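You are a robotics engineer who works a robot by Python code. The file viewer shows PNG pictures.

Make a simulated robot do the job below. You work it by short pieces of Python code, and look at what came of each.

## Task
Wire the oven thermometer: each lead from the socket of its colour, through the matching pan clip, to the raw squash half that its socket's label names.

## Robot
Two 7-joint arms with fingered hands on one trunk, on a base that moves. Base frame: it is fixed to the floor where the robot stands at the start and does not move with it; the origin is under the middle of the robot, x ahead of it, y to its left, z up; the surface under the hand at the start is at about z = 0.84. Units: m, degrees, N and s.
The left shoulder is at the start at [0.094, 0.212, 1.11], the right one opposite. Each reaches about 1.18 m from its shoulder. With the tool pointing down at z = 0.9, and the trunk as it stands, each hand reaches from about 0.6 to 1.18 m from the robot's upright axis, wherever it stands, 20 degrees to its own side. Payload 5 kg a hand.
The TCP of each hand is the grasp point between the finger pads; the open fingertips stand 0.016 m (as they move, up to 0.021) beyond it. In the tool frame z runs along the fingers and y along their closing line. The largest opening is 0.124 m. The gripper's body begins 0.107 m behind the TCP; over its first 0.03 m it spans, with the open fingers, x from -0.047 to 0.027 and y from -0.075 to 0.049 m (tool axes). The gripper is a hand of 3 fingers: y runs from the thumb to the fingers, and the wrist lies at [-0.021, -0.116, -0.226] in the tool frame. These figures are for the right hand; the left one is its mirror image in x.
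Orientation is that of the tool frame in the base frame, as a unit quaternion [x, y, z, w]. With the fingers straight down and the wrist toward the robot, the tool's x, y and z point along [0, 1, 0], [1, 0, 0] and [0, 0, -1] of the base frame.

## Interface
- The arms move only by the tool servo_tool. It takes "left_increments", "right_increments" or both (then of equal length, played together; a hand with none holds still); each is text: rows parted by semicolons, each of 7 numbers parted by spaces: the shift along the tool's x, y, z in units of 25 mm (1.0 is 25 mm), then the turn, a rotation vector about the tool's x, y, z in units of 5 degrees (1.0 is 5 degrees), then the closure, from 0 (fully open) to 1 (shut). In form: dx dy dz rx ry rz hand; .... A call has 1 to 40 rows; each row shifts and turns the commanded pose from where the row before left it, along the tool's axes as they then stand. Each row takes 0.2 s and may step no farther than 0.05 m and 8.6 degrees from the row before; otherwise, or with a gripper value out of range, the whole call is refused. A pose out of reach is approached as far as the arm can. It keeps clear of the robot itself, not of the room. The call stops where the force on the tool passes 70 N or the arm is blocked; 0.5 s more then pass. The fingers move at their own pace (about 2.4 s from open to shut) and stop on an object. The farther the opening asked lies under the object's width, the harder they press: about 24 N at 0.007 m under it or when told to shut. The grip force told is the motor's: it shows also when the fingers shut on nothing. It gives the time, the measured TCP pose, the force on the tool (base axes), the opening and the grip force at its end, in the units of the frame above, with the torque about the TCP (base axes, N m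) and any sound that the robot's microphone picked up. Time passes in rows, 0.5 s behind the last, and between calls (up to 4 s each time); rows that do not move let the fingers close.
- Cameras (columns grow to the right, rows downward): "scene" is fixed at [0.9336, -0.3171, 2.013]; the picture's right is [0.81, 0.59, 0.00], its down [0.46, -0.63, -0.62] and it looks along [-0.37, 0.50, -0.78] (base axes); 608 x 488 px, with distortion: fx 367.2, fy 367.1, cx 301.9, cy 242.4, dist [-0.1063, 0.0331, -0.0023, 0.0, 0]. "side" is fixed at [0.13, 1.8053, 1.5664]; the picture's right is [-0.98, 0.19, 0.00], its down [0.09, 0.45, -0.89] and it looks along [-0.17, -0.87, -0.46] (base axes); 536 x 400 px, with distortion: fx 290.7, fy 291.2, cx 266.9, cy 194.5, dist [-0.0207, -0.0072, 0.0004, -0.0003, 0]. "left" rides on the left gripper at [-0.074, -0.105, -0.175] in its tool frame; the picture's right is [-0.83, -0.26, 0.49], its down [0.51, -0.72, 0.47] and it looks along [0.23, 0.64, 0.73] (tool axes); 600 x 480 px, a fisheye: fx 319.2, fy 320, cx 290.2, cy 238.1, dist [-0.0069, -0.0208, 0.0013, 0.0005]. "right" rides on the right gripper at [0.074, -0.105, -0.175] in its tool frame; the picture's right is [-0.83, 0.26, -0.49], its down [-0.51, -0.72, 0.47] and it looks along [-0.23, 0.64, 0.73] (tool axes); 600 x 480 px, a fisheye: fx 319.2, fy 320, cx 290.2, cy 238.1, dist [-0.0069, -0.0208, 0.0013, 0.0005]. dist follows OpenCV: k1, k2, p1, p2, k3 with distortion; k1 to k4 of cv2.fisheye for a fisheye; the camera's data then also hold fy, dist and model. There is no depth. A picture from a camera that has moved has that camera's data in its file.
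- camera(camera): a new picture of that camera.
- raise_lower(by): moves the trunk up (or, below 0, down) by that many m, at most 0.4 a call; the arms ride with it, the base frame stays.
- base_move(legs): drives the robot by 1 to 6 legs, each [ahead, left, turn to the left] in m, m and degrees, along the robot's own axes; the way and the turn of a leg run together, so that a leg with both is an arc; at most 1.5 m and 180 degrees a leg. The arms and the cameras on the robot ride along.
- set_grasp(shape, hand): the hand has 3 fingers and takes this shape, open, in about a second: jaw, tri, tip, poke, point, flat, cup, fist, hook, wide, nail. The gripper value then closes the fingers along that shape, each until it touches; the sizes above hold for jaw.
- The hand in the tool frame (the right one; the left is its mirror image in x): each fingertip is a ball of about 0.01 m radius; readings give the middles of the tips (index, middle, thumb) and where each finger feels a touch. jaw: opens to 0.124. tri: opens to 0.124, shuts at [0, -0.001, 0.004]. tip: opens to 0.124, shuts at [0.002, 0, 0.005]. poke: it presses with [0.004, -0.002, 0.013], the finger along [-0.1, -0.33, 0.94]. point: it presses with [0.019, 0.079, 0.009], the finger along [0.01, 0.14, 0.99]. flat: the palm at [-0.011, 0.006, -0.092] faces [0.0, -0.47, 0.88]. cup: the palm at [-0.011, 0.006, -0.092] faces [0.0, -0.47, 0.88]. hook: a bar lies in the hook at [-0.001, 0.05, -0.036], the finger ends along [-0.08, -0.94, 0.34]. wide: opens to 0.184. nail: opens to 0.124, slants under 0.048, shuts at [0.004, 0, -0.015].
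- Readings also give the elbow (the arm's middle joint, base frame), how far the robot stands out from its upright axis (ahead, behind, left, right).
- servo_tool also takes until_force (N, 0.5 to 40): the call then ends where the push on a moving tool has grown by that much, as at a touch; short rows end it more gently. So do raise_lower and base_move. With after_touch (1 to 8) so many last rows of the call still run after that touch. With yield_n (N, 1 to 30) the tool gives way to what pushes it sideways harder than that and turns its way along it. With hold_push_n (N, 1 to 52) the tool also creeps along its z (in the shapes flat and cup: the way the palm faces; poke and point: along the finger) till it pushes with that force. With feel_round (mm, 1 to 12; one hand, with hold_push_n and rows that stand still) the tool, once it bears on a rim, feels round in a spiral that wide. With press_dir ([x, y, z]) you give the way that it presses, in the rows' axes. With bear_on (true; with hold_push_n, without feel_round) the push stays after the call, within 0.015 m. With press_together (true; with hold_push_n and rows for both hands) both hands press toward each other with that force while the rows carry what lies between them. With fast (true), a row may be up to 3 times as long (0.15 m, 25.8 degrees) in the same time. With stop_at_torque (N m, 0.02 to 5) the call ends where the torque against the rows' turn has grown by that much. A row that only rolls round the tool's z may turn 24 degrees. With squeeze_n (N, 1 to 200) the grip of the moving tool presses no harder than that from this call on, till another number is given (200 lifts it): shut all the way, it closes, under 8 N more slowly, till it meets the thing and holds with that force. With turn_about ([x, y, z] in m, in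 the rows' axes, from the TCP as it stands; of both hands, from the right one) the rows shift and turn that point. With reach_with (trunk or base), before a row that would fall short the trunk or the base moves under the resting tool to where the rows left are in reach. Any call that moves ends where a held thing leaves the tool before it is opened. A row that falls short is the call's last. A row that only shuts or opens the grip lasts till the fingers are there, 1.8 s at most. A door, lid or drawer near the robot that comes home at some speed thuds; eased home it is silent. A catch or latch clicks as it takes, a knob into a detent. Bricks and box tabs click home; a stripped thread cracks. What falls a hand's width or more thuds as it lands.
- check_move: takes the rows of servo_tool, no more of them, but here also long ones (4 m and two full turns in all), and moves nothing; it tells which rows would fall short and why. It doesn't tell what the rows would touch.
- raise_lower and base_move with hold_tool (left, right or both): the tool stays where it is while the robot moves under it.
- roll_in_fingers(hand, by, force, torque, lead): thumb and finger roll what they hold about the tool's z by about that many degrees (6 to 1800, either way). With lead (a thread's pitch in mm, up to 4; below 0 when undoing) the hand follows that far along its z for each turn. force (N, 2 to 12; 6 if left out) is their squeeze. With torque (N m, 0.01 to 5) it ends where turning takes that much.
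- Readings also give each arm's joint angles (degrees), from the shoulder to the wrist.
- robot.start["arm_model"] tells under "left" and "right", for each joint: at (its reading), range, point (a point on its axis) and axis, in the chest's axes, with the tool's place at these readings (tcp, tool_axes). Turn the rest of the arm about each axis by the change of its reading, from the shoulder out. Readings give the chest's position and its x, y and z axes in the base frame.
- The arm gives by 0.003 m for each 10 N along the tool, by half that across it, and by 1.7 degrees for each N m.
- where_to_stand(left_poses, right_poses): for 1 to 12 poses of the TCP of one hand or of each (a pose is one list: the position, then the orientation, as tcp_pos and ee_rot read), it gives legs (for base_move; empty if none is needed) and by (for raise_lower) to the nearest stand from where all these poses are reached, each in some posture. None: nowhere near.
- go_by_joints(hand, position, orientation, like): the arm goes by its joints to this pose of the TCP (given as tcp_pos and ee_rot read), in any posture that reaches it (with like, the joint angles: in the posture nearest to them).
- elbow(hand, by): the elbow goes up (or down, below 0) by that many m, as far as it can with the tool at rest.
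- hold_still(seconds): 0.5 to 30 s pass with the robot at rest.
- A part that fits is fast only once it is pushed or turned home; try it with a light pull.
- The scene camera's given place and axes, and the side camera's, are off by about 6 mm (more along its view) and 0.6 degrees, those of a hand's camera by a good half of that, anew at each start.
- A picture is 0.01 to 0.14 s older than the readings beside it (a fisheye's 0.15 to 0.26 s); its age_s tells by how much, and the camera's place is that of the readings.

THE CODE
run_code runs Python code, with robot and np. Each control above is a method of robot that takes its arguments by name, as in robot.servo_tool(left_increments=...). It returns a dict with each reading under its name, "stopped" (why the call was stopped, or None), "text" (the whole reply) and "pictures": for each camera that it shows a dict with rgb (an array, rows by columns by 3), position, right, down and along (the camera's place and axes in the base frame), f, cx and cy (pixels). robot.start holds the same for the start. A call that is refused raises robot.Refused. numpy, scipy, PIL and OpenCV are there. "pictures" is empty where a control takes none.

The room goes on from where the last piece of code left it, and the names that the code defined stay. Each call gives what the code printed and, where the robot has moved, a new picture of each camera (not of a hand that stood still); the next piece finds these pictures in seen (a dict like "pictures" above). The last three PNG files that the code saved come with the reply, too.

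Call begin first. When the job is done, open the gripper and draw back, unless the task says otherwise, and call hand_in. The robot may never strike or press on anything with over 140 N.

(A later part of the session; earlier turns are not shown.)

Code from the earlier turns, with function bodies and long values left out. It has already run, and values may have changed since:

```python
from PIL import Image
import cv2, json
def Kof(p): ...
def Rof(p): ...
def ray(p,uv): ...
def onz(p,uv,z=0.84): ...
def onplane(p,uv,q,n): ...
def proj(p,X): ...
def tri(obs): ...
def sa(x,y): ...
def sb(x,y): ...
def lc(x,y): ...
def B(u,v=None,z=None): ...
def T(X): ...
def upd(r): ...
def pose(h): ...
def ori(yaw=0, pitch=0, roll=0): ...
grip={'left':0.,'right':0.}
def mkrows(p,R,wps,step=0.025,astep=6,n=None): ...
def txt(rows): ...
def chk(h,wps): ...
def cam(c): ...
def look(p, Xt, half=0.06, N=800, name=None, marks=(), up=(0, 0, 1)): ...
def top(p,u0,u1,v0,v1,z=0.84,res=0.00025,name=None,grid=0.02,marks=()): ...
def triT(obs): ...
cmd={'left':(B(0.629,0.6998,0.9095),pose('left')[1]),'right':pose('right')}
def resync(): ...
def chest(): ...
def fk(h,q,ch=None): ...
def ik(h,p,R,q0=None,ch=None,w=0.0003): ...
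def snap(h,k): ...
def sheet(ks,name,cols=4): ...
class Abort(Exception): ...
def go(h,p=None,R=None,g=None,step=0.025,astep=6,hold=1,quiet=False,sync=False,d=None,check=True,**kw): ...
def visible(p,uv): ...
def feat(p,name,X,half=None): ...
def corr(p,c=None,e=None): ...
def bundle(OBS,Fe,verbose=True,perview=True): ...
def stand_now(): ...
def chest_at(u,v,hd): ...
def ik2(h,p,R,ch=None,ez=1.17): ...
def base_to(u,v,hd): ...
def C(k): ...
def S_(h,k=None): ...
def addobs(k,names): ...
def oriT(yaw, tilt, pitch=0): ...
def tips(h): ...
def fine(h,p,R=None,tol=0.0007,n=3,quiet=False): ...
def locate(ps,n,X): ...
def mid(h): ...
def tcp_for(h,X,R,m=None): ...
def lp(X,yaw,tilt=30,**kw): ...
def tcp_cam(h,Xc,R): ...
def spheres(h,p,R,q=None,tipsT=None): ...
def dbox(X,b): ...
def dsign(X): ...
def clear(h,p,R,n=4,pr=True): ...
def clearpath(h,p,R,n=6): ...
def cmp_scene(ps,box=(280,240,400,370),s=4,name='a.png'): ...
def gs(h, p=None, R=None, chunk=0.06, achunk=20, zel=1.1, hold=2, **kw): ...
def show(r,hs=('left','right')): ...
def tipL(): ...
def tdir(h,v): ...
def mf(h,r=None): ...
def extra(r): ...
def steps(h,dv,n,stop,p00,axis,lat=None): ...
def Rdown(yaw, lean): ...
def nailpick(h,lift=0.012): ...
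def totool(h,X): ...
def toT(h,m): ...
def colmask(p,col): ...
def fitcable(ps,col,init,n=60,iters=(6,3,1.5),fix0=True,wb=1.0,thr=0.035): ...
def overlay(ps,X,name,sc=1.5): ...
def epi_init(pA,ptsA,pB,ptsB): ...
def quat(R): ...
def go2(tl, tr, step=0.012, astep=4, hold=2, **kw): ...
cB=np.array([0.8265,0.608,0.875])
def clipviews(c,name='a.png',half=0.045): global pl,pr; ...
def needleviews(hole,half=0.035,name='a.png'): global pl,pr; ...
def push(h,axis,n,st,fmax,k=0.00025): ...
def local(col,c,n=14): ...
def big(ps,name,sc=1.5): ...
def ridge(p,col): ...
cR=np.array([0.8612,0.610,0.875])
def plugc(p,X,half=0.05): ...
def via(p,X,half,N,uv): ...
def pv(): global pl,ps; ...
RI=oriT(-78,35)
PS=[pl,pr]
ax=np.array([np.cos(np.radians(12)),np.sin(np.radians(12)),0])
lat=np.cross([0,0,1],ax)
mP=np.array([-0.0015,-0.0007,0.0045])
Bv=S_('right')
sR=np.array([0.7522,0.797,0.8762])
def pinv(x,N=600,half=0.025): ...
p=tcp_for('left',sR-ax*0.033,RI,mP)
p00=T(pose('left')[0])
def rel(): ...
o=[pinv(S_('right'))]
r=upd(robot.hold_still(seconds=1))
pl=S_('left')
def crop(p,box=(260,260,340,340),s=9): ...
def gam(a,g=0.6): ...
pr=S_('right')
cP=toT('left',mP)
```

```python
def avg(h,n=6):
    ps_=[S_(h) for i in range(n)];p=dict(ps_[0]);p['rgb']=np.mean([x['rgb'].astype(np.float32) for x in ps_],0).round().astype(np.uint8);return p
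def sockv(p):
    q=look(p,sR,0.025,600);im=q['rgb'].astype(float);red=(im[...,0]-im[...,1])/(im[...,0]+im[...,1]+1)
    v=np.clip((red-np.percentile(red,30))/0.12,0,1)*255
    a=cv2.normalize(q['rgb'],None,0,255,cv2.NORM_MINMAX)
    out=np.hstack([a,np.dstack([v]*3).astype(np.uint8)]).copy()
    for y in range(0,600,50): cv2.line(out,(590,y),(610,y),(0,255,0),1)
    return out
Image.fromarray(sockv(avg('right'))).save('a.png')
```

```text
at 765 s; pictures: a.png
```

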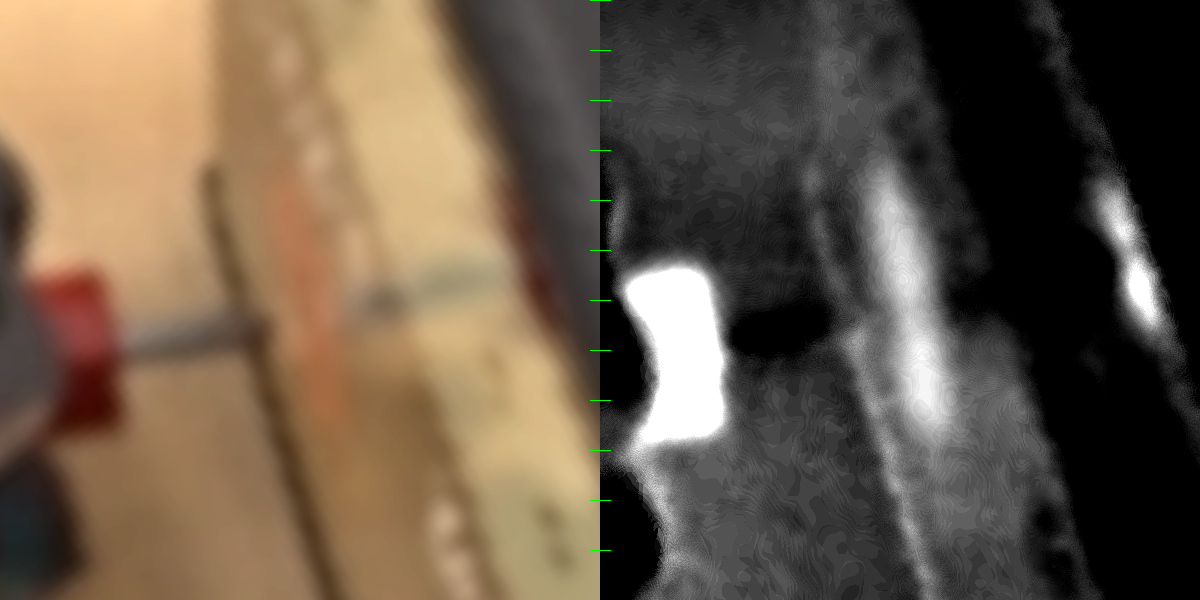

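```python
go('left',d=lat*0.0005+np.array([0,0,0.0014]),hold=3,quiet=True);print(rel())
p00=T(pose('left')[0])
r=steps('left',ax*0.0012,9,lambda f,r: f<-2 or 'heard' in r,p00,ax);print(rel())
Image.fromarray(sockv(avg('right'))).save('a.png')
```

```text
[-1.714   0.1919  2.6573]
0 ax 0.0024 lat 0.0001 n -0.0011 F ax -0.4 lat -0.3 n -0.2 0.0051 {'right_still pressing with': 16}
1 ax 0.0021 lat -0.0001 n -0.0012 F ax 0.3 lat -0.1 n 0.0 0.0051 {'right_still pressing with': 16}
2 ax 0.0043 lat 0.0004 n -0.0008 F ax -0.1 lat -0.1 n -0.2 0.0051 {'right_still pressing with': 16}
3 ax 0.0048 lat 0.0010 n 0.0004 F ax -0.4 lat 0.3 n 0.2 0.0052 {'right_still pressing with': 16}
4 ax 0.0071 lat 0.0008 n -0.0015 F ax -1.2 lat 0.2 n 0.2 0.0059 {'right_still pressing with': 16}
5 ax 0.0076 lat 0.0008 n -0.0015 F ax -1.6 lat 1.0 n 0.2 0.0061 {'right_still pressing with': 16}
6 ax 0.0097 lat 0.0001 n -0.0004 F ax -3.2 lat 0.9 n -0.1 0.0061 {'right_still pressing with': 16}
[7.9828 0.3219 2.257 ]
at 773 s; pictures: scene, left, side, a.png
```

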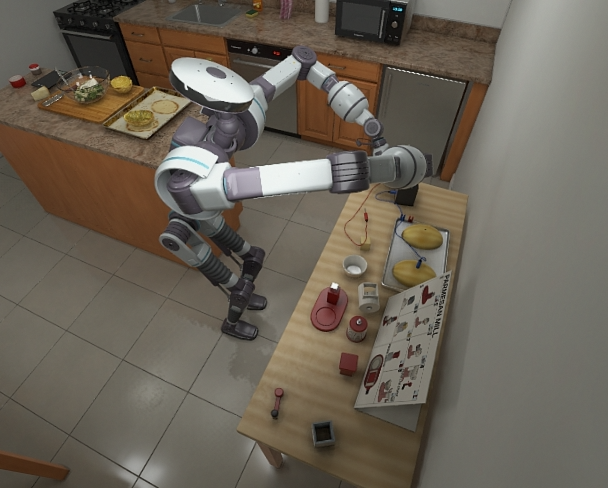

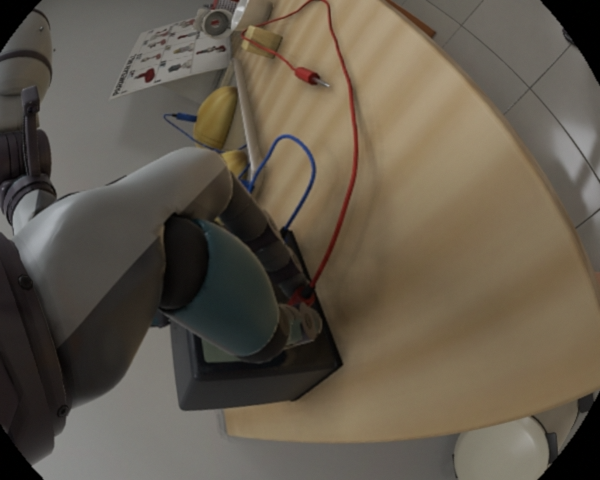

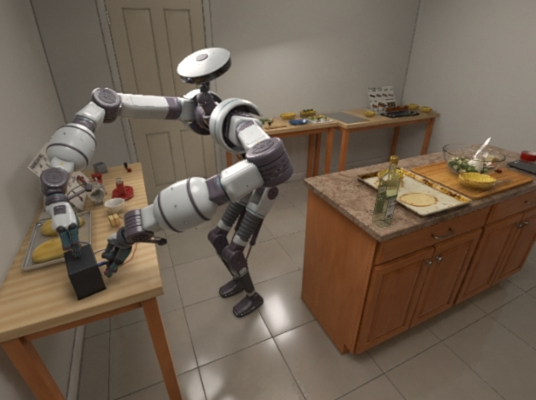

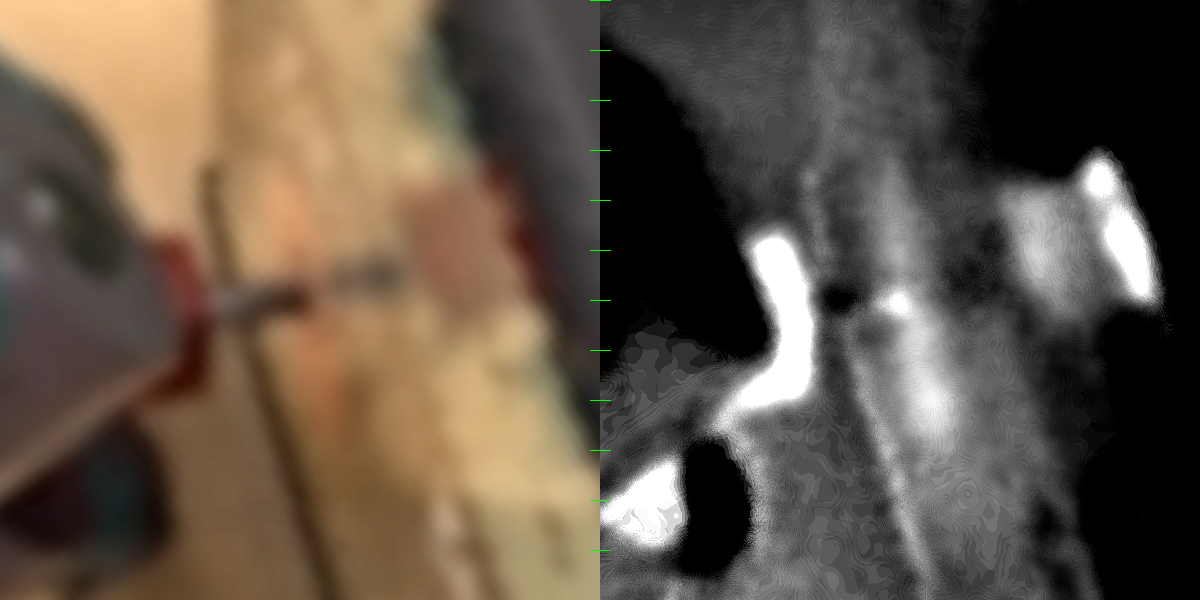

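```python
go('left',g=1.0,hold=3,squeeze_n=24,quiet=True)
r=push('left',ax,14,0.001,15);print(rel(),r['left_fingertips'],r.get('left_touch'))
show(r)
Image.fromarray(sockv(avg('right'))).save('a.png')
```

```text
0 d [-0.     -0.0002  0.0004] F [-3.4  0.2 -0.7] gap 0.0046 24.0 {'right_still pressing with': 16}
1 d [0.0001 0.0002 0.0007] F [-3.5 -0.3 -0.4] gap 0.0046 24.3 {'right_still pressing with': 16}
2 d [0.0005 0.0003 0.001 ] F [-3.9 -0.8 -0.8] gap 0.0046 23.7 {'right_still pressing with': 16}
3 d [ 0.0012  0.0003 -0.0002] F [-5.3 -1.2 -0. ] gap 0.0046 23.9 {'right_still pressing with': 16}
4 d [ 0.0018  0.0005 -0.0005] F [-6.  -1.4 -0.1] gap 0.0046 23.5 {'right_still pressing with': 16}
5 d [ 0.0028 -0.0004 -0.0006] F [-7.4 -2.2 -1.1] gap 0.0046 23.6 {'right_still pressing with': 16}
6 d [ 0.0036  0.0009 -0.0011] F [-9.8 -2.4 -1.4] gap 0.0046 24.0 {'right_still pressing with': 16}
7 d [ 0.0036  0.001  -0.0012] F [-9.9 -1.2 -0.3] gap 0.0046 24.3 {'right_still pressing with': 16}
8 d [ 0.0054  0.0013 -0.0019] F [-6.9 -0.7 -0.3] gap 0.0046 24.2 {'right_still pressing with': 16}
9 d [ 0.0061  0.0016 -0.0014] F [-7.1 -1.6 -0.6] gap 0.0045 24.3 {'right_still pressing with': 16, 'heard': 'snap'}
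[14.8998  0.6551  0.8529] [[-0.0048, 0.0123, 0.0065], [0.012, -0.0033, -0.0704], [-0.0029, -0.0149, 0.0041]] [[-0.0044, 0.0058, 0.0049], None, [-0.0023, -0.0079, 0.0038]]
left T [0.7371 0.7937 0.8816] z [ 0.559  0.122 -0.82 ] y [ 0.21  -0.978 -0.003] F [-7.1 -1.6 -0.6] gap 0.0045 gf 24.3 J [ -52  107   56  104  127  -24 -100] el [0.22 0.99 1.26] [[-0.0044, 0.0058, 0.0049], None, [-0.0023, -0.0079, 0.0038]]
right T [0.8045 0.7698 0.9669] z [-0.018  0.254 -0.967] y [-0.078  0.964  0.255] F [-0.5 -2.5 16.3] gap 0.0 gf 24.3 J [ 131   -4 -129   65    1   26  106] el [0.65 0.25 1.34] 
  stopped: None {'right_still pressing with': 16, 'heard': 'snap'} t 782.4
at 782 s; pictures: scene, left, side, a.png
```

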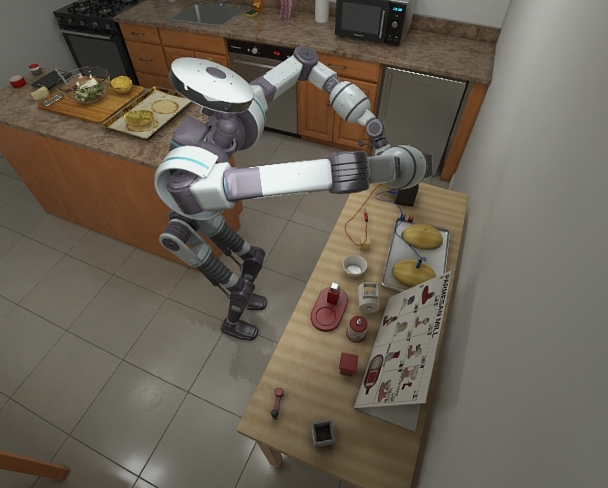

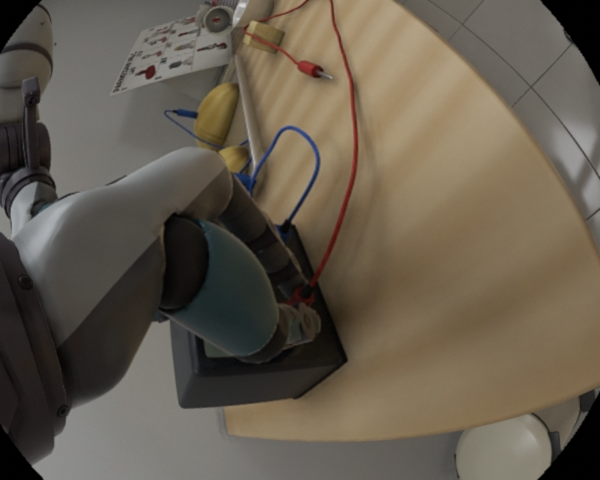

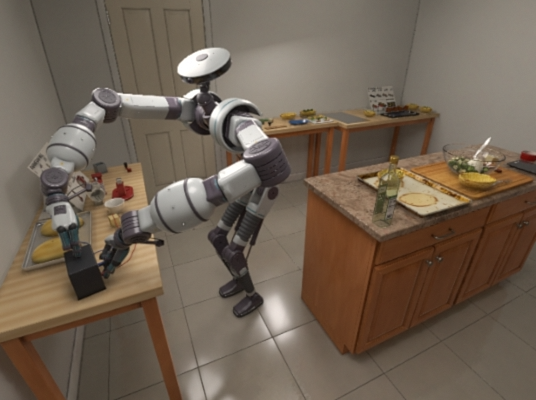

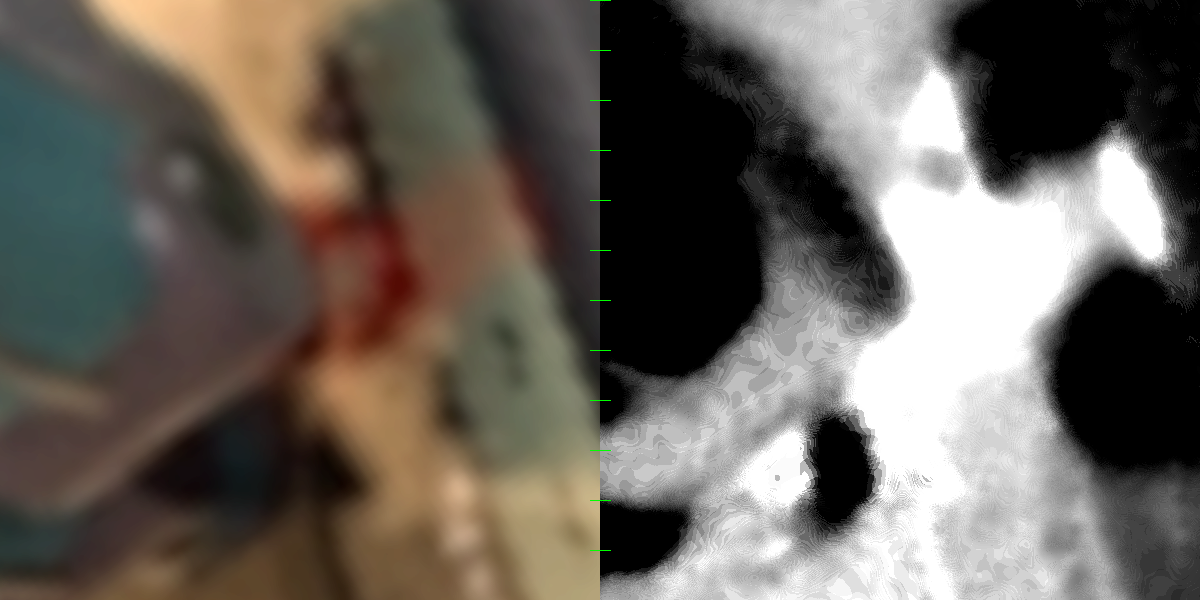

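```python
r=push('left',ax,4,0.001,12.5);print(rel())
p00=T(pose('left')[0])
r=steps('left',-ax*0.0012,12,lambda f,r: f>2.5,p00,ax);print(rel())
r=steps('left',ax*0.001,5,lambda f,r: f<0.5,p00,ax);print(rel())
r=go('left',g=0.82,hold=6)
```

```text
0 d [0.0011 0.0003 0.0001] F [-7.2 -1.2 -0.3] gap 0.0046 24.2 {'right_still pressing with': 16}
1 d [0.0014 0.0007 0.0001] F [-8.6 -1.6 -1.4] gap 0.0053 23.9 {'right_still pressing with': 16}
2 d [ 0.0017  0.0005 -0.0002] F [-11.5  -0.9   0.2] gap 0.0054 23.6 {'right_still pressing with': 16}
3 d [0.0005 0.0001 0.0006] F [-11.9  -0.3   0.5] gap 0.0054 24.5 {'right_still pressing with': 16}
[15.4267  0.6214  1.4501]
0 ax -0.0001 lat 0.0002 n 0.0000 F ax -9.8 lat 0.6 n 0.4 0.0054 {'right_still pressing with': 16}
1 ax -0.0002 lat 0.0002 n 0.0001 F ax -7.3 lat 0.5 n -1.3 0.0054 {'right_still pressing with': 16}
2 ax 0.0003 lat -0.0009 n -0.0005 F ax -4.7 lat 0.8 n 0.2 0.005 {'right_still pressing with': 16}
3 ax 0.0001 lat -0.0008 n -0.0002 F ax -2.3 lat -0.4 n -1.4 0.0051 {'right_still pressing with': 16}
4 ax 0.0002 lat 0.0016 n -0.0007 F ax 0.2 lat -0.8 n -0.4 0.0051 {'right_still pressing with': 16}
5 ax 0.0001 lat 0.0016 n -0.0007 F ax 0.5 lat -0.7 n -0.0 0.0051 {'right_still pressing with': 16}
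6 ax 0.0002 lat -0.0008 n -0.0003 F ax 5.2 lat 0.2 n 0.6 0.005 {'right_still pressing with': 16}
[15.6479 -0.1328  1.1594]
0 ax 0.0002 lat -0.0011 n 0.0000 F ax 2.0 lat 0.7 n -0.1 0.005 {'right_still pressing with': 16}
1 ax -0.0002 lat -0.0005 n -0.0005 F ax -0.6 lat -1.4 n -1.8 0.005 {'right_still pressing with': 16}
[15.2196  0.1593  0.951 ]
left T [0.7379 0.7935 0.8817] z [ 0.562  0.124 -0.818] y [ 0.209 -0.978 -0.004] F [-0.4 -0.4 -0.4] gap 0.0211 gf 0.0 J [ -52  107   56  104  127  -24 -100] el [0.22 0.99 1.26] 
  stopped: None {'right_still pressing with': 16} t 797.5
at 798 s; pictures: scene, left, side
```

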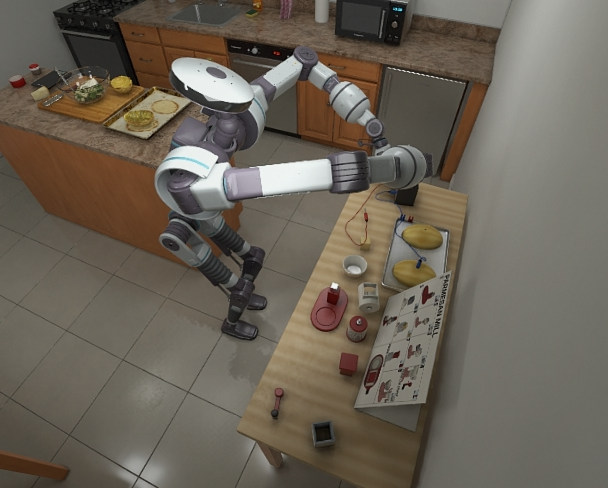

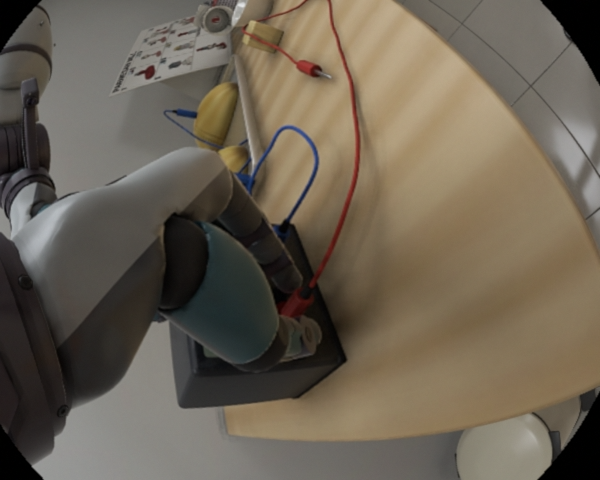

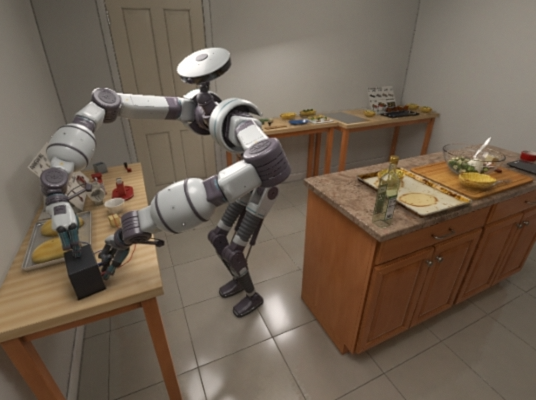

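```python
go('left',d=-ax*0.012+np.array([0,0,0.035]),step=0.006,hold=1,quiet=True)
go('left',d=-ax*0.03+np.array([0,0.02,0.06]),step=0.012,hold=2)
cmd['right']=pose('right')
go('right',d=(0,0,0.04),step=0.006,hold=2)
pr=S_('right');pl=S_('left')
Xm=np.array([0.745,0.77,0.8765])
Image.fromarray(np.hstack([look(x,Xm,0.07,800)['vis'] for x in(pl,pr)])).save('a.png')
```

```text
left T [0.6951 0.8039 0.977 ] z [ 0.562  0.124 -0.817] y [ 0.211 -0.978 -0.004] F [-0.3  0.5  0.4] gap 0.0211 gf 0.0 J [-40  98  54 112 119 -35 -90] el [0.14 1.   1.27] 
  stopped: None {'right_still pressing with': 16} t 801.0
right T [0.8055 0.7734 1.    ] z [-0.022  0.252 -0.967] y [-0.082  0.964  0.253] F [-0.2  0.3 -0.3] gap 0.0 gf 24.1 J [ 130   -2 -122   65  -13   28  117] el [0.66 0.23 1.34]
at 803 s; pictures: scene, right, left, side, a.png
```

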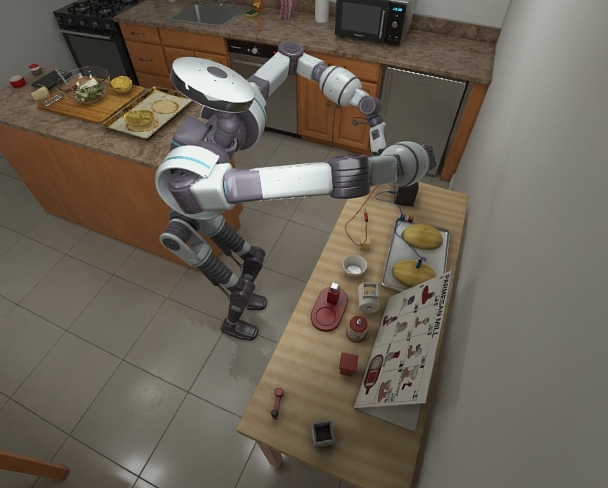

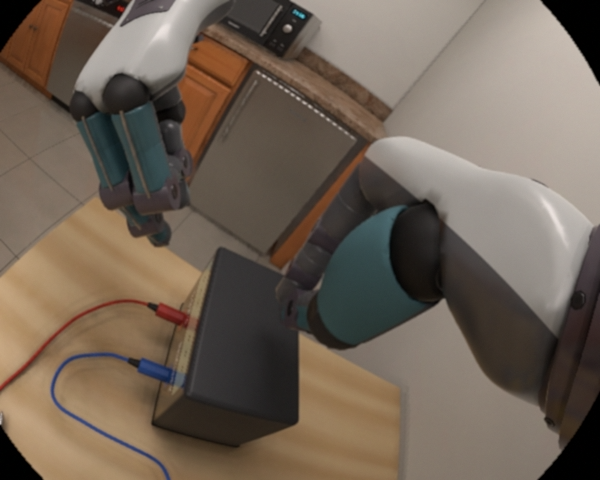

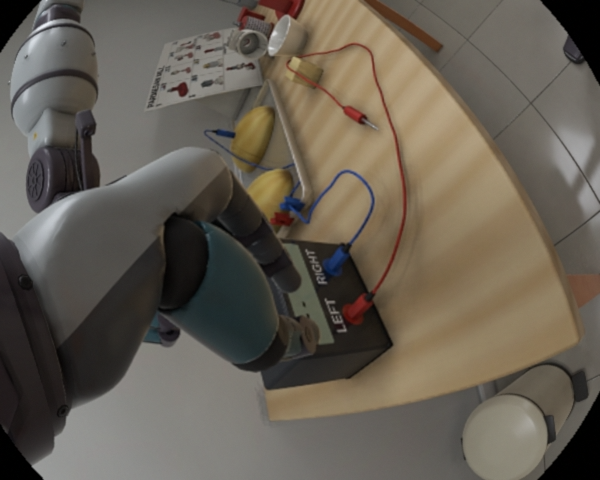

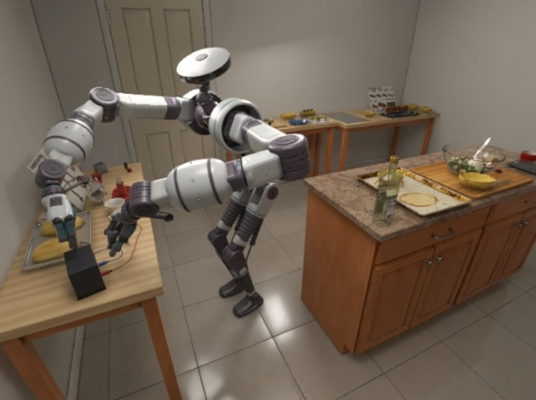

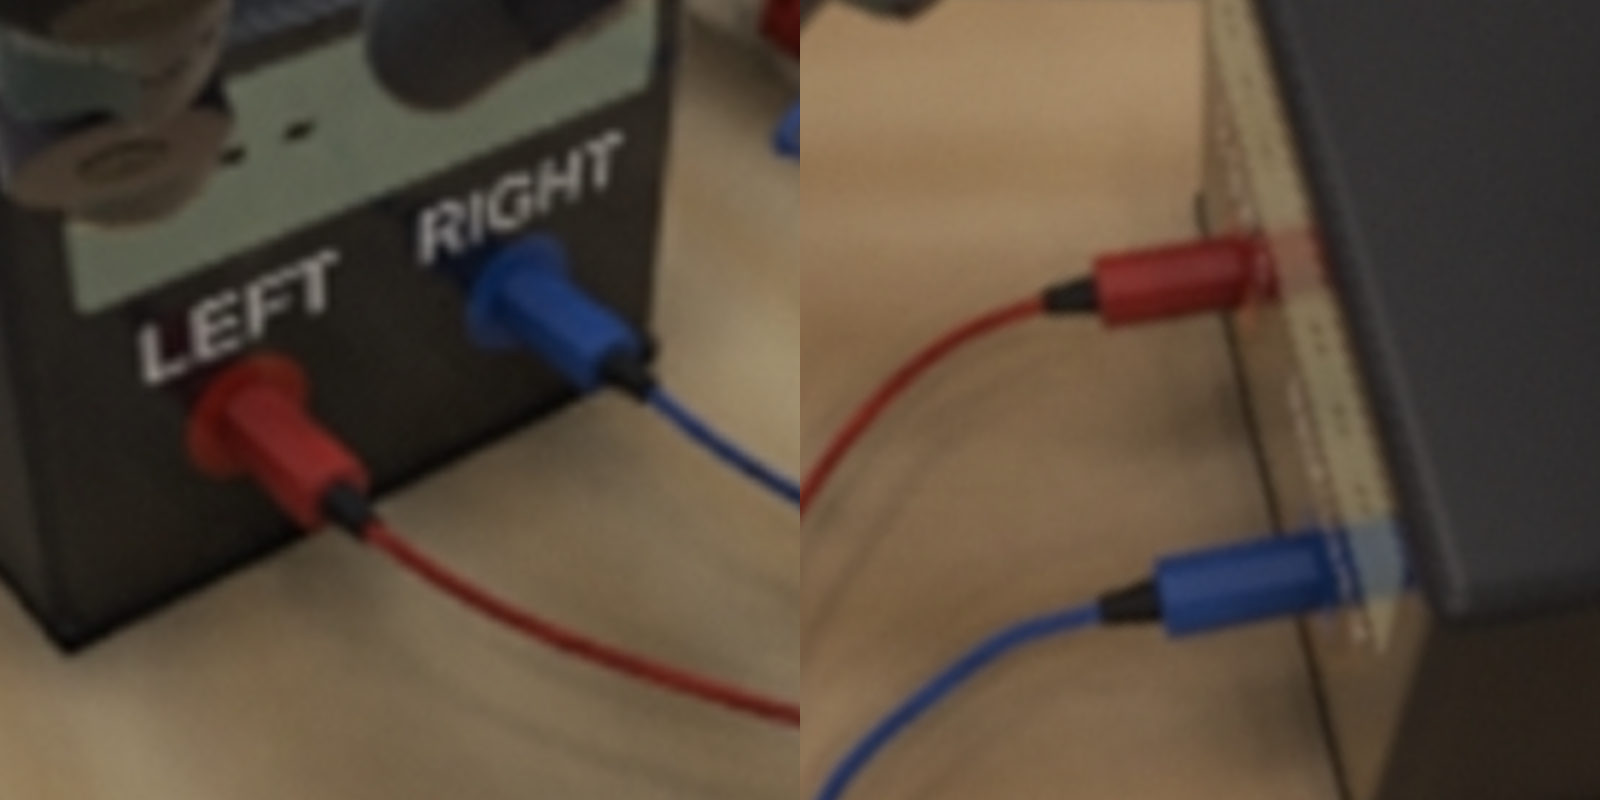

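```python
cm=(cB+cR)/2
Image.fromarray(gam(np.hstack([look(x,cm,0.045,850,marks=[cB+[0,0,-0.009],cB+[0,0,0.012],cR+[0,0,-0.009],cR+[0,0,0.012]])['vis'] for x in(Bv,pl)]),0.8)).save('a.png')
```

```text
at 803 s; pictures: a.png
```

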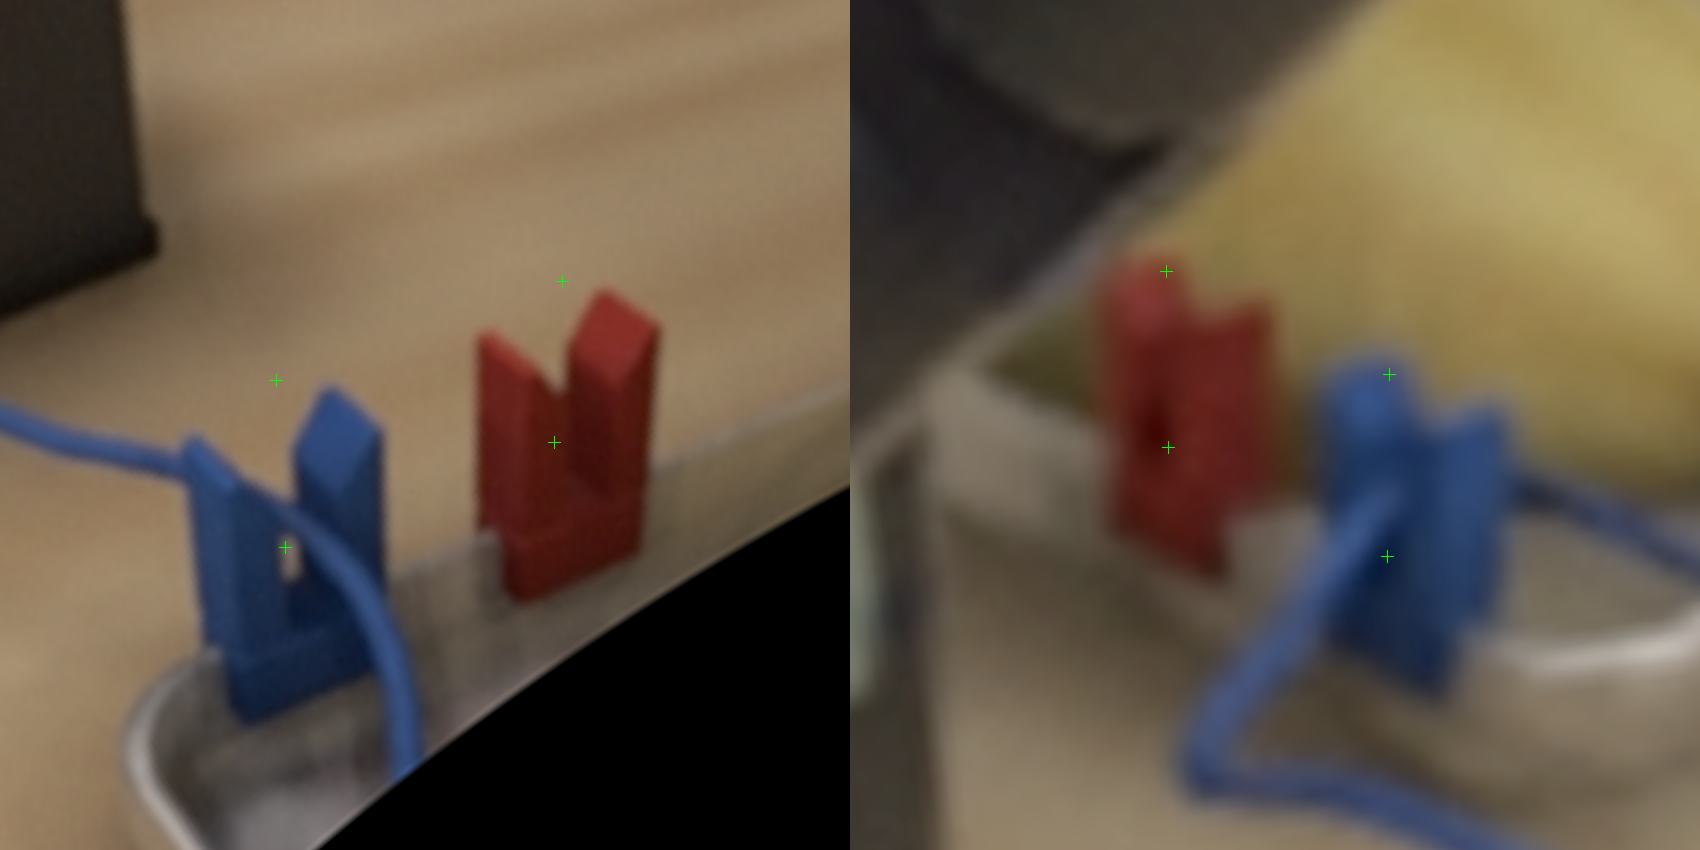

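```python
gs('right',(0.76,0.62,1.06),ori(70,10),zel=1.15)
RD=oriT(20,30,0)
gs('right',(0.70,0.55,0.99),RD,zel=1.15)
r=upd(robot.set_grasp(shape='nail',hand='right'));grip['right']=0;resync();go('right',g=0.8,hold=8,quiet=True)
go('left',(0.68,0.80,1.04),oriT(-45,0),step=0.015,hold=2)
gs('right',(0.70,0.57,0.93),RD,zel=1.15)
pr=S_('right');pl=S_('left')
a=top(pr,0.60,0.76,0.49,0.66,z=0.8475,res=0.0002,grid=0.01);b=top(pl,0.60,0.76,0.49,0.66,z=0.8475,res=0.0002,grid=0.01)
Image.fromarray(np.hstack([a,b])).save('a.png')
```

```text
right T [0.7611 0.624  1.0499] z [ 0.062  0.164 -0.984] y [0.333 0.926 0.176] F [-0.2 -0.5 -0.1] gap 0.0 gf 24.1 J [ 156    4 -141  101   -2    0  136] el [0.59 0.16 1.53] 
right T [0.7015 0.5521 0.9816] z [-0.17   0.468 -0.867] y [0.939 0.343 0.001] F [-0.3  0.1  0.1] gap 0.0 gf 24.1 J [ 140   23 -127  120   37  -35  132] el [0.65 0.02 1.41] 
left T [0.6777 0.7987 1.0409] z [ 0.005 -0.003 -1.   ] y [ 0.71  -0.704  0.005] F [ 0. -0.  0.] gap 0.0211 gf 0.0 J [-30 104  53 106 117 -52 -36] el [0.18 0.99 1.31] 
right T [0.7008 0.5717 0.9304] z [-0.17   0.468 -0.867] y [0.939 0.343 0.001] F [ 0.5 -0.  -0.2] gap 0.0246 gf 0.0 J [ 134   21 -126  117   32  -38  134] el [0.67 0.04 1.36]
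at 821 s; pictures: scene, right, left, side, a.png
```

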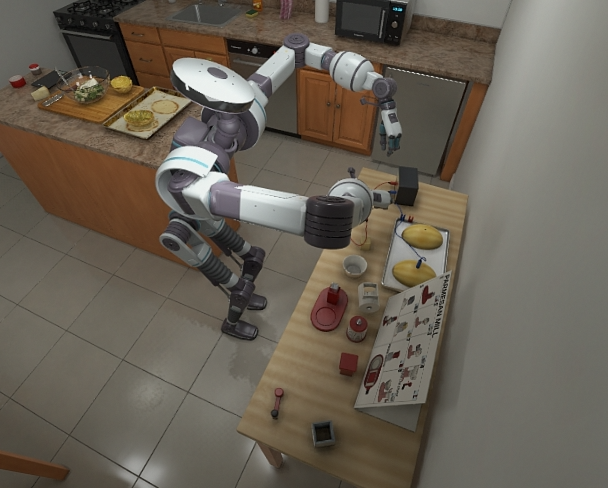

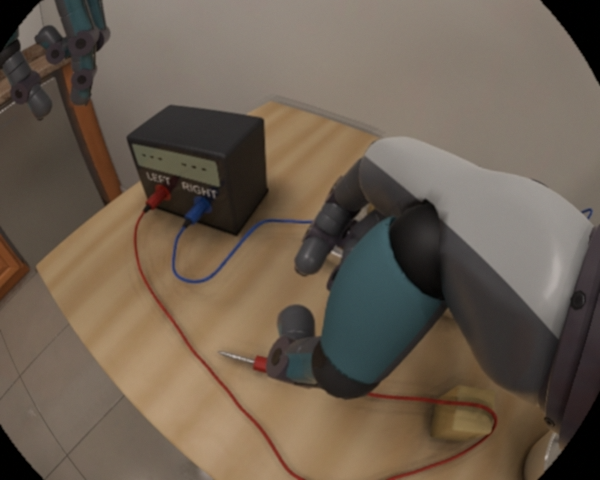

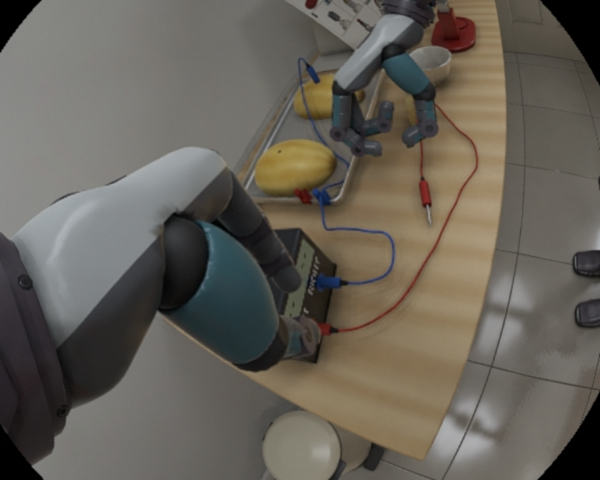

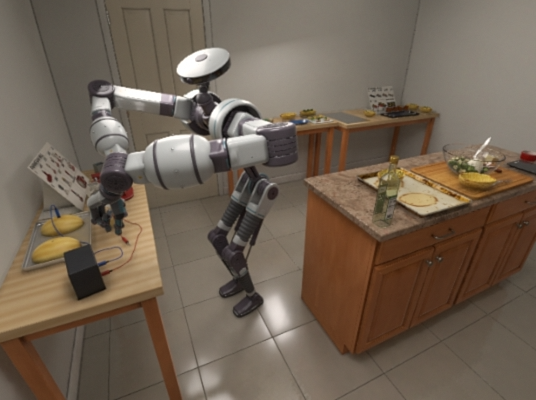

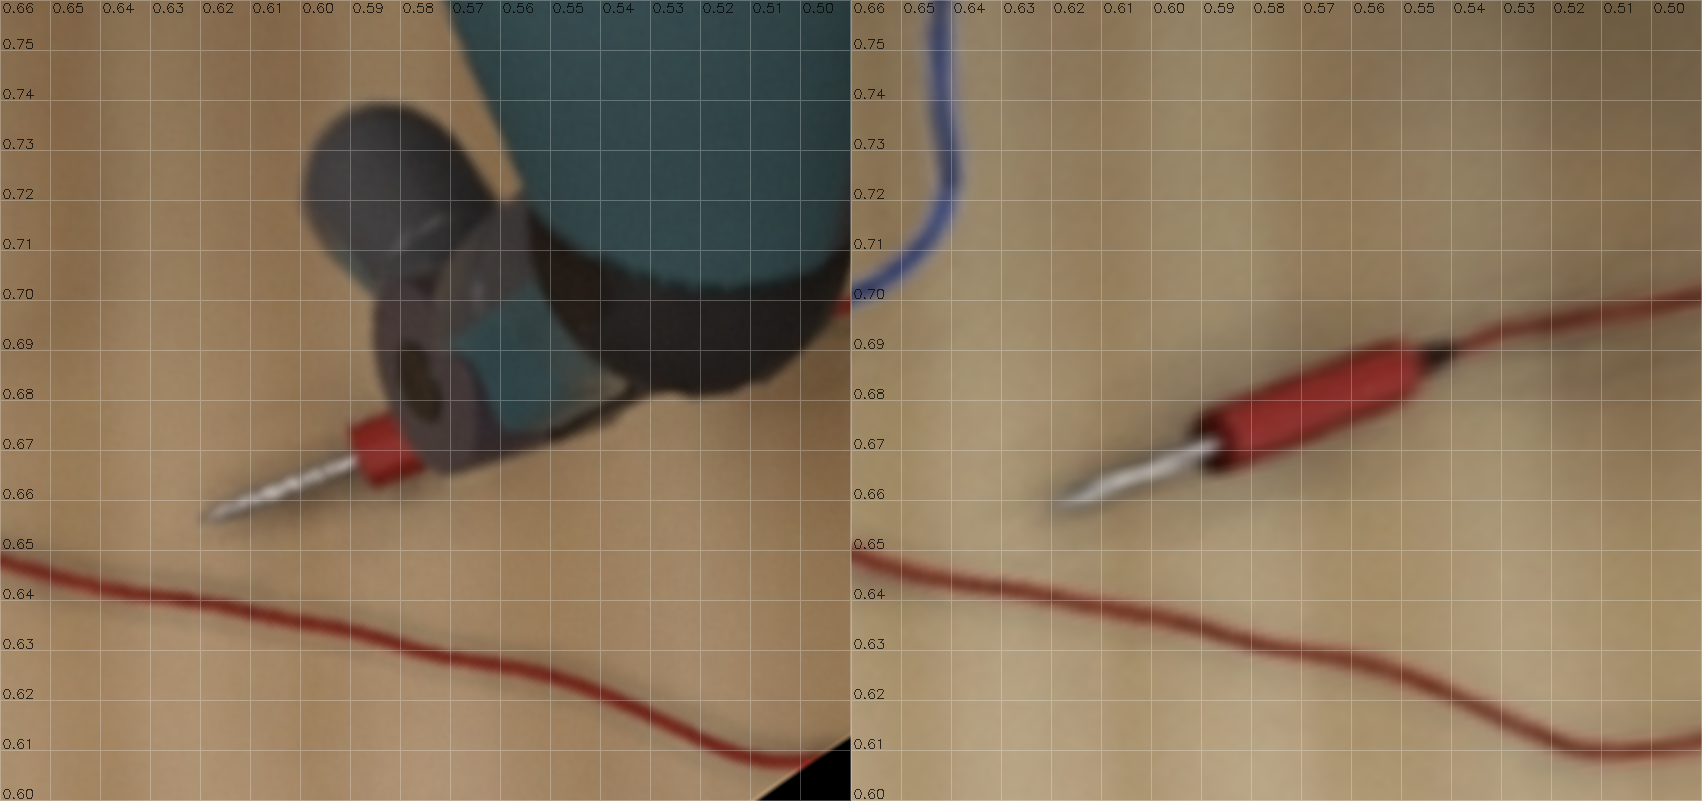

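```python
RD=oriT(19.5,30,0)
tg=np.array([0.676,0.5665,0.871]);p=tcp_for('right',tg,RD);clear('right',p-[0,0,0.02],RD)
gs('right',p+[0,0,0.025],RD,zel=1.15);go('right',p,RD,step=0.005,until_force=2,hold=2);fine('right',p,RD)
pr=S_('right');t=tips('right');c=(t[0]+t[2])/2;print(t,c)
top(pr,0.61,0.75,0.50,0.65,z=0.8475,res=0.00018,grid=0.01,name='a.png',marks=[c,t[0],t[2]]);
```

```text
right [0.675 0.57  0.836] J [ 122   21 -126  115   20  -43  138] ik 0.000 [('table', -0.019, 'hand0'), ('cheese', 0.049, 'hand7'), ('pan', 0.057, 'hand6'), ('clips', 0.082, 'hand6')]
right T [0.6755 0.5712 0.8804] z [-0.164  0.47  -0.867] y [0.943 0.334 0.003] F [-0.3 -0.1 -0.3] gap 0.0246 gf 0.0 J [ 127   21 -126  118   25  -42  137] el [0.67 0.04 1.31] 
right T [0.6752 0.5697 0.8572] z [-0.164  0.47  -0.867] y [0.943 0.334 0.003] F [0.1 0.4 0. ] gap 0.0246 gf 0.1 J [ 124   21 -126  116   22  -43  138] el [0.68 0.04 1.29] 
right T [0.6745 0.5707 0.8566] z [-0.171  0.47  -0.866] y [ 0.943  0.334 -0.006] F [ 0.2 -0.2  0.3] gap 0.0246 gf 0.0 J [ 124   21 -126  116   23  -42  137] el [0.68 0.05 1.28] 
[[0.6978 0.5759 0.8706]
 [0.6842 0.5323 0.9003]
 [0.6534 0.5579 0.873 ]] [0.6756 0.5669 0.8718]
at 826 s; pictures: scene, right, side, a.png
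```

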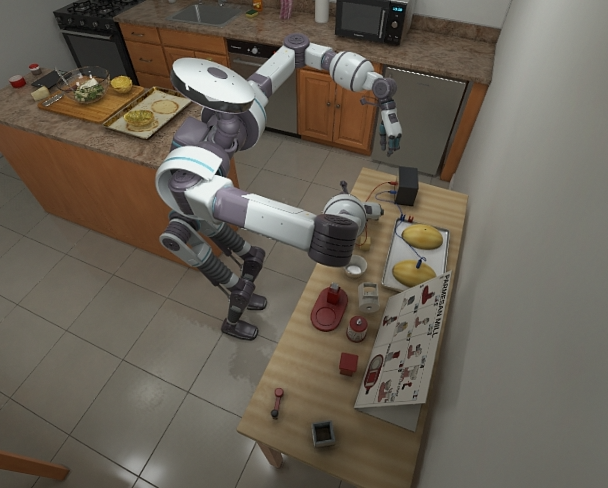

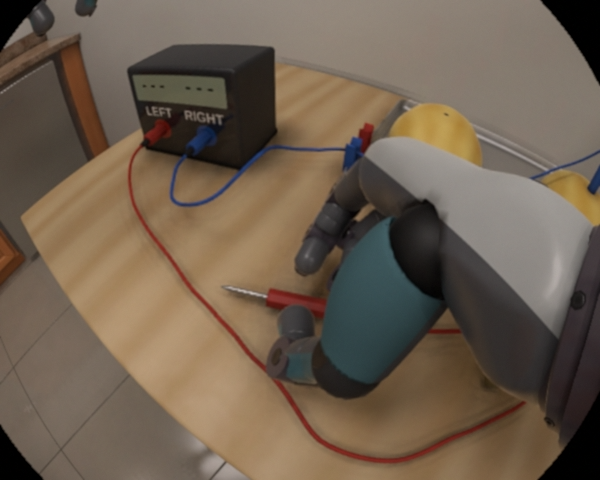

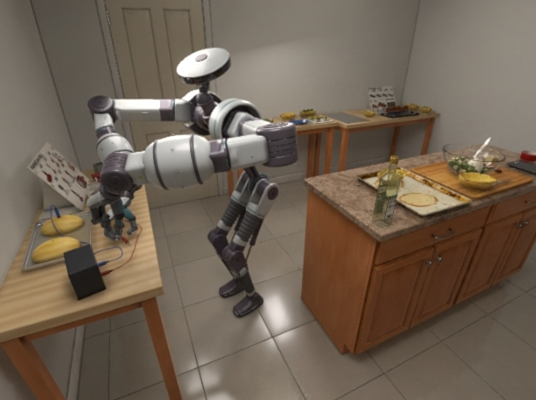

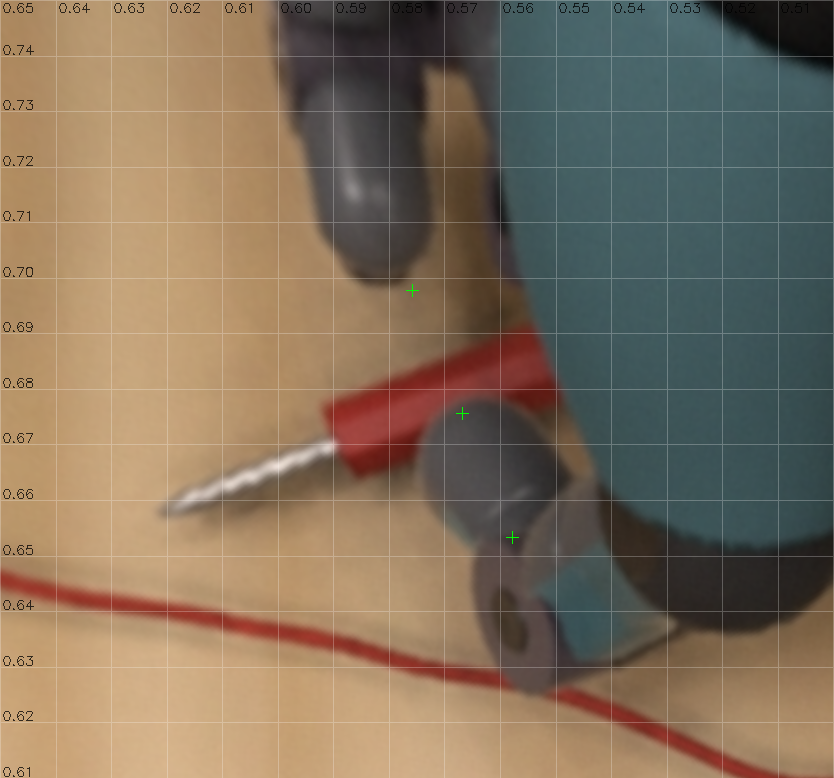

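```python
go('right',d=(0.002,0.0007,0),hold=2,quiet=True)
nailpick('right')
pr=S_('right');pl=S_('left')
t=tips('right');c=(t[0]+t[2])/2
Image.fromarray(np.hstack([look(x,c,0.07,800,marks=[c])['vis'] for x in(pl,pr)])).save('a.png')
```

```text
(resync; err 0.0069 0.3)
right T [0.6764 0.5718 0.8374] z [-0.171  0.47  -0.866] y [ 0.943  0.334 -0.006] F [-0.7 -0.7  1.8] gap 0.0246 gf 0.1 J [ 120   22 -124  115   22  -43  134] el [0.68 0.04 1.25] [None, None, [-0.0026, -0.0174, -0.0048]]
  stopped: stopped in row 22 (right hand): the force on the tool changed by as much as was asked; the commanded pose now lies on the row's line, as far along as the tool got {} t 831.7
[[0.699  0.5759 0.8519]
 [0.6861 0.5334 0.8811]
 [0.6571 0.5593 0.8527]]
   (resync; err 0.0026 0.1)
right T [0.6747 0.5719 0.8354] z [-0.173  0.469 -0.866] y [ 0.943  0.334 -0.007] F [-0.4  0.1  2.8] gap 0.0072 gf 4.7 J [ 120   22 -124  115   22  -43  134] el [0.68 0.04 1.25] [[0.005, 0.0041, -0.013], None, [0.0001, -0.0094, -0.0113]]
[[0.0062, 0.0107, -0.0136], [-0.0135, -0.0035, -0.068], [0.0028, -0.0169, -0.0167]] [[0.6854 0.5742 0.8502]
 [0.687  0.5278 0.8876]
 [0.6608 0.5607 0.8514]]
right T [0.676  0.5714 0.8472] z [-0.171  0.47  -0.866] y [ 0.943  0.334 -0.006] F [ 0.   0.1 -0.2] gap 0.0073 gf 2.9 J [ 121   22 -124  115   23  -43  134] el [0.68 0.04 1.26] [[0.0048, 0.0044, -0.0132], None, [0.0021, -0.0091, -0.0139]]
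right T [0.676  0.5714 0.8471] z [-0.171  0.47  -0.866] y [ 0.943  0.334 -0.006] F [ 0.   0.1 -0.2] gap 0.0073 gf 4.4 J [ 121   22 -124  115   23  -43  134] el [0.68 0.04 1.26] [[0.0037, 0.0044, -0.0134], None, [0.0017, -0.0081, -0.0139]]
right T [0.676  0.5714 0.8471] z [-0.171  0.47  -0.866] y [ 0.943  0.334 -0.006] F [ 0.1  0.2 -0. ] gap 0.0065 gf 6.7 J [ 121   22 -124  115   23  -43  134] el [0.68 0.04 1.26] [[0.0045, 0.0046, -0.0126], None, [0.0033, -0.0093, -0.0141]]
right T [0.676  0.5714 0.8471] z [-0.171  0.47  -0.866] y [ 0.943  0.334 -0.006] F [-0.1 -0.1 -0. ] gap 0.0054 gf 10.3 J [ 121   22 -124  115   23  -43  134] el [0.68 0.04 1.26] [[0.0054, 0.0034, -0.0135], None, [0.0031, -0.0087, -0.0127]]
[[0.0062, 0.0107, -0.0136], [-0.013, -0.0029, -0.0702], [0.0039, -0.0155, -0.0166]] [[0.6867 0.5736 0.8619]
 [0.689  0.5268 0.9014]
 [0.6631 0.5616 0.8635]]
at 841 s; pictures: scene, right, side, a.png
```

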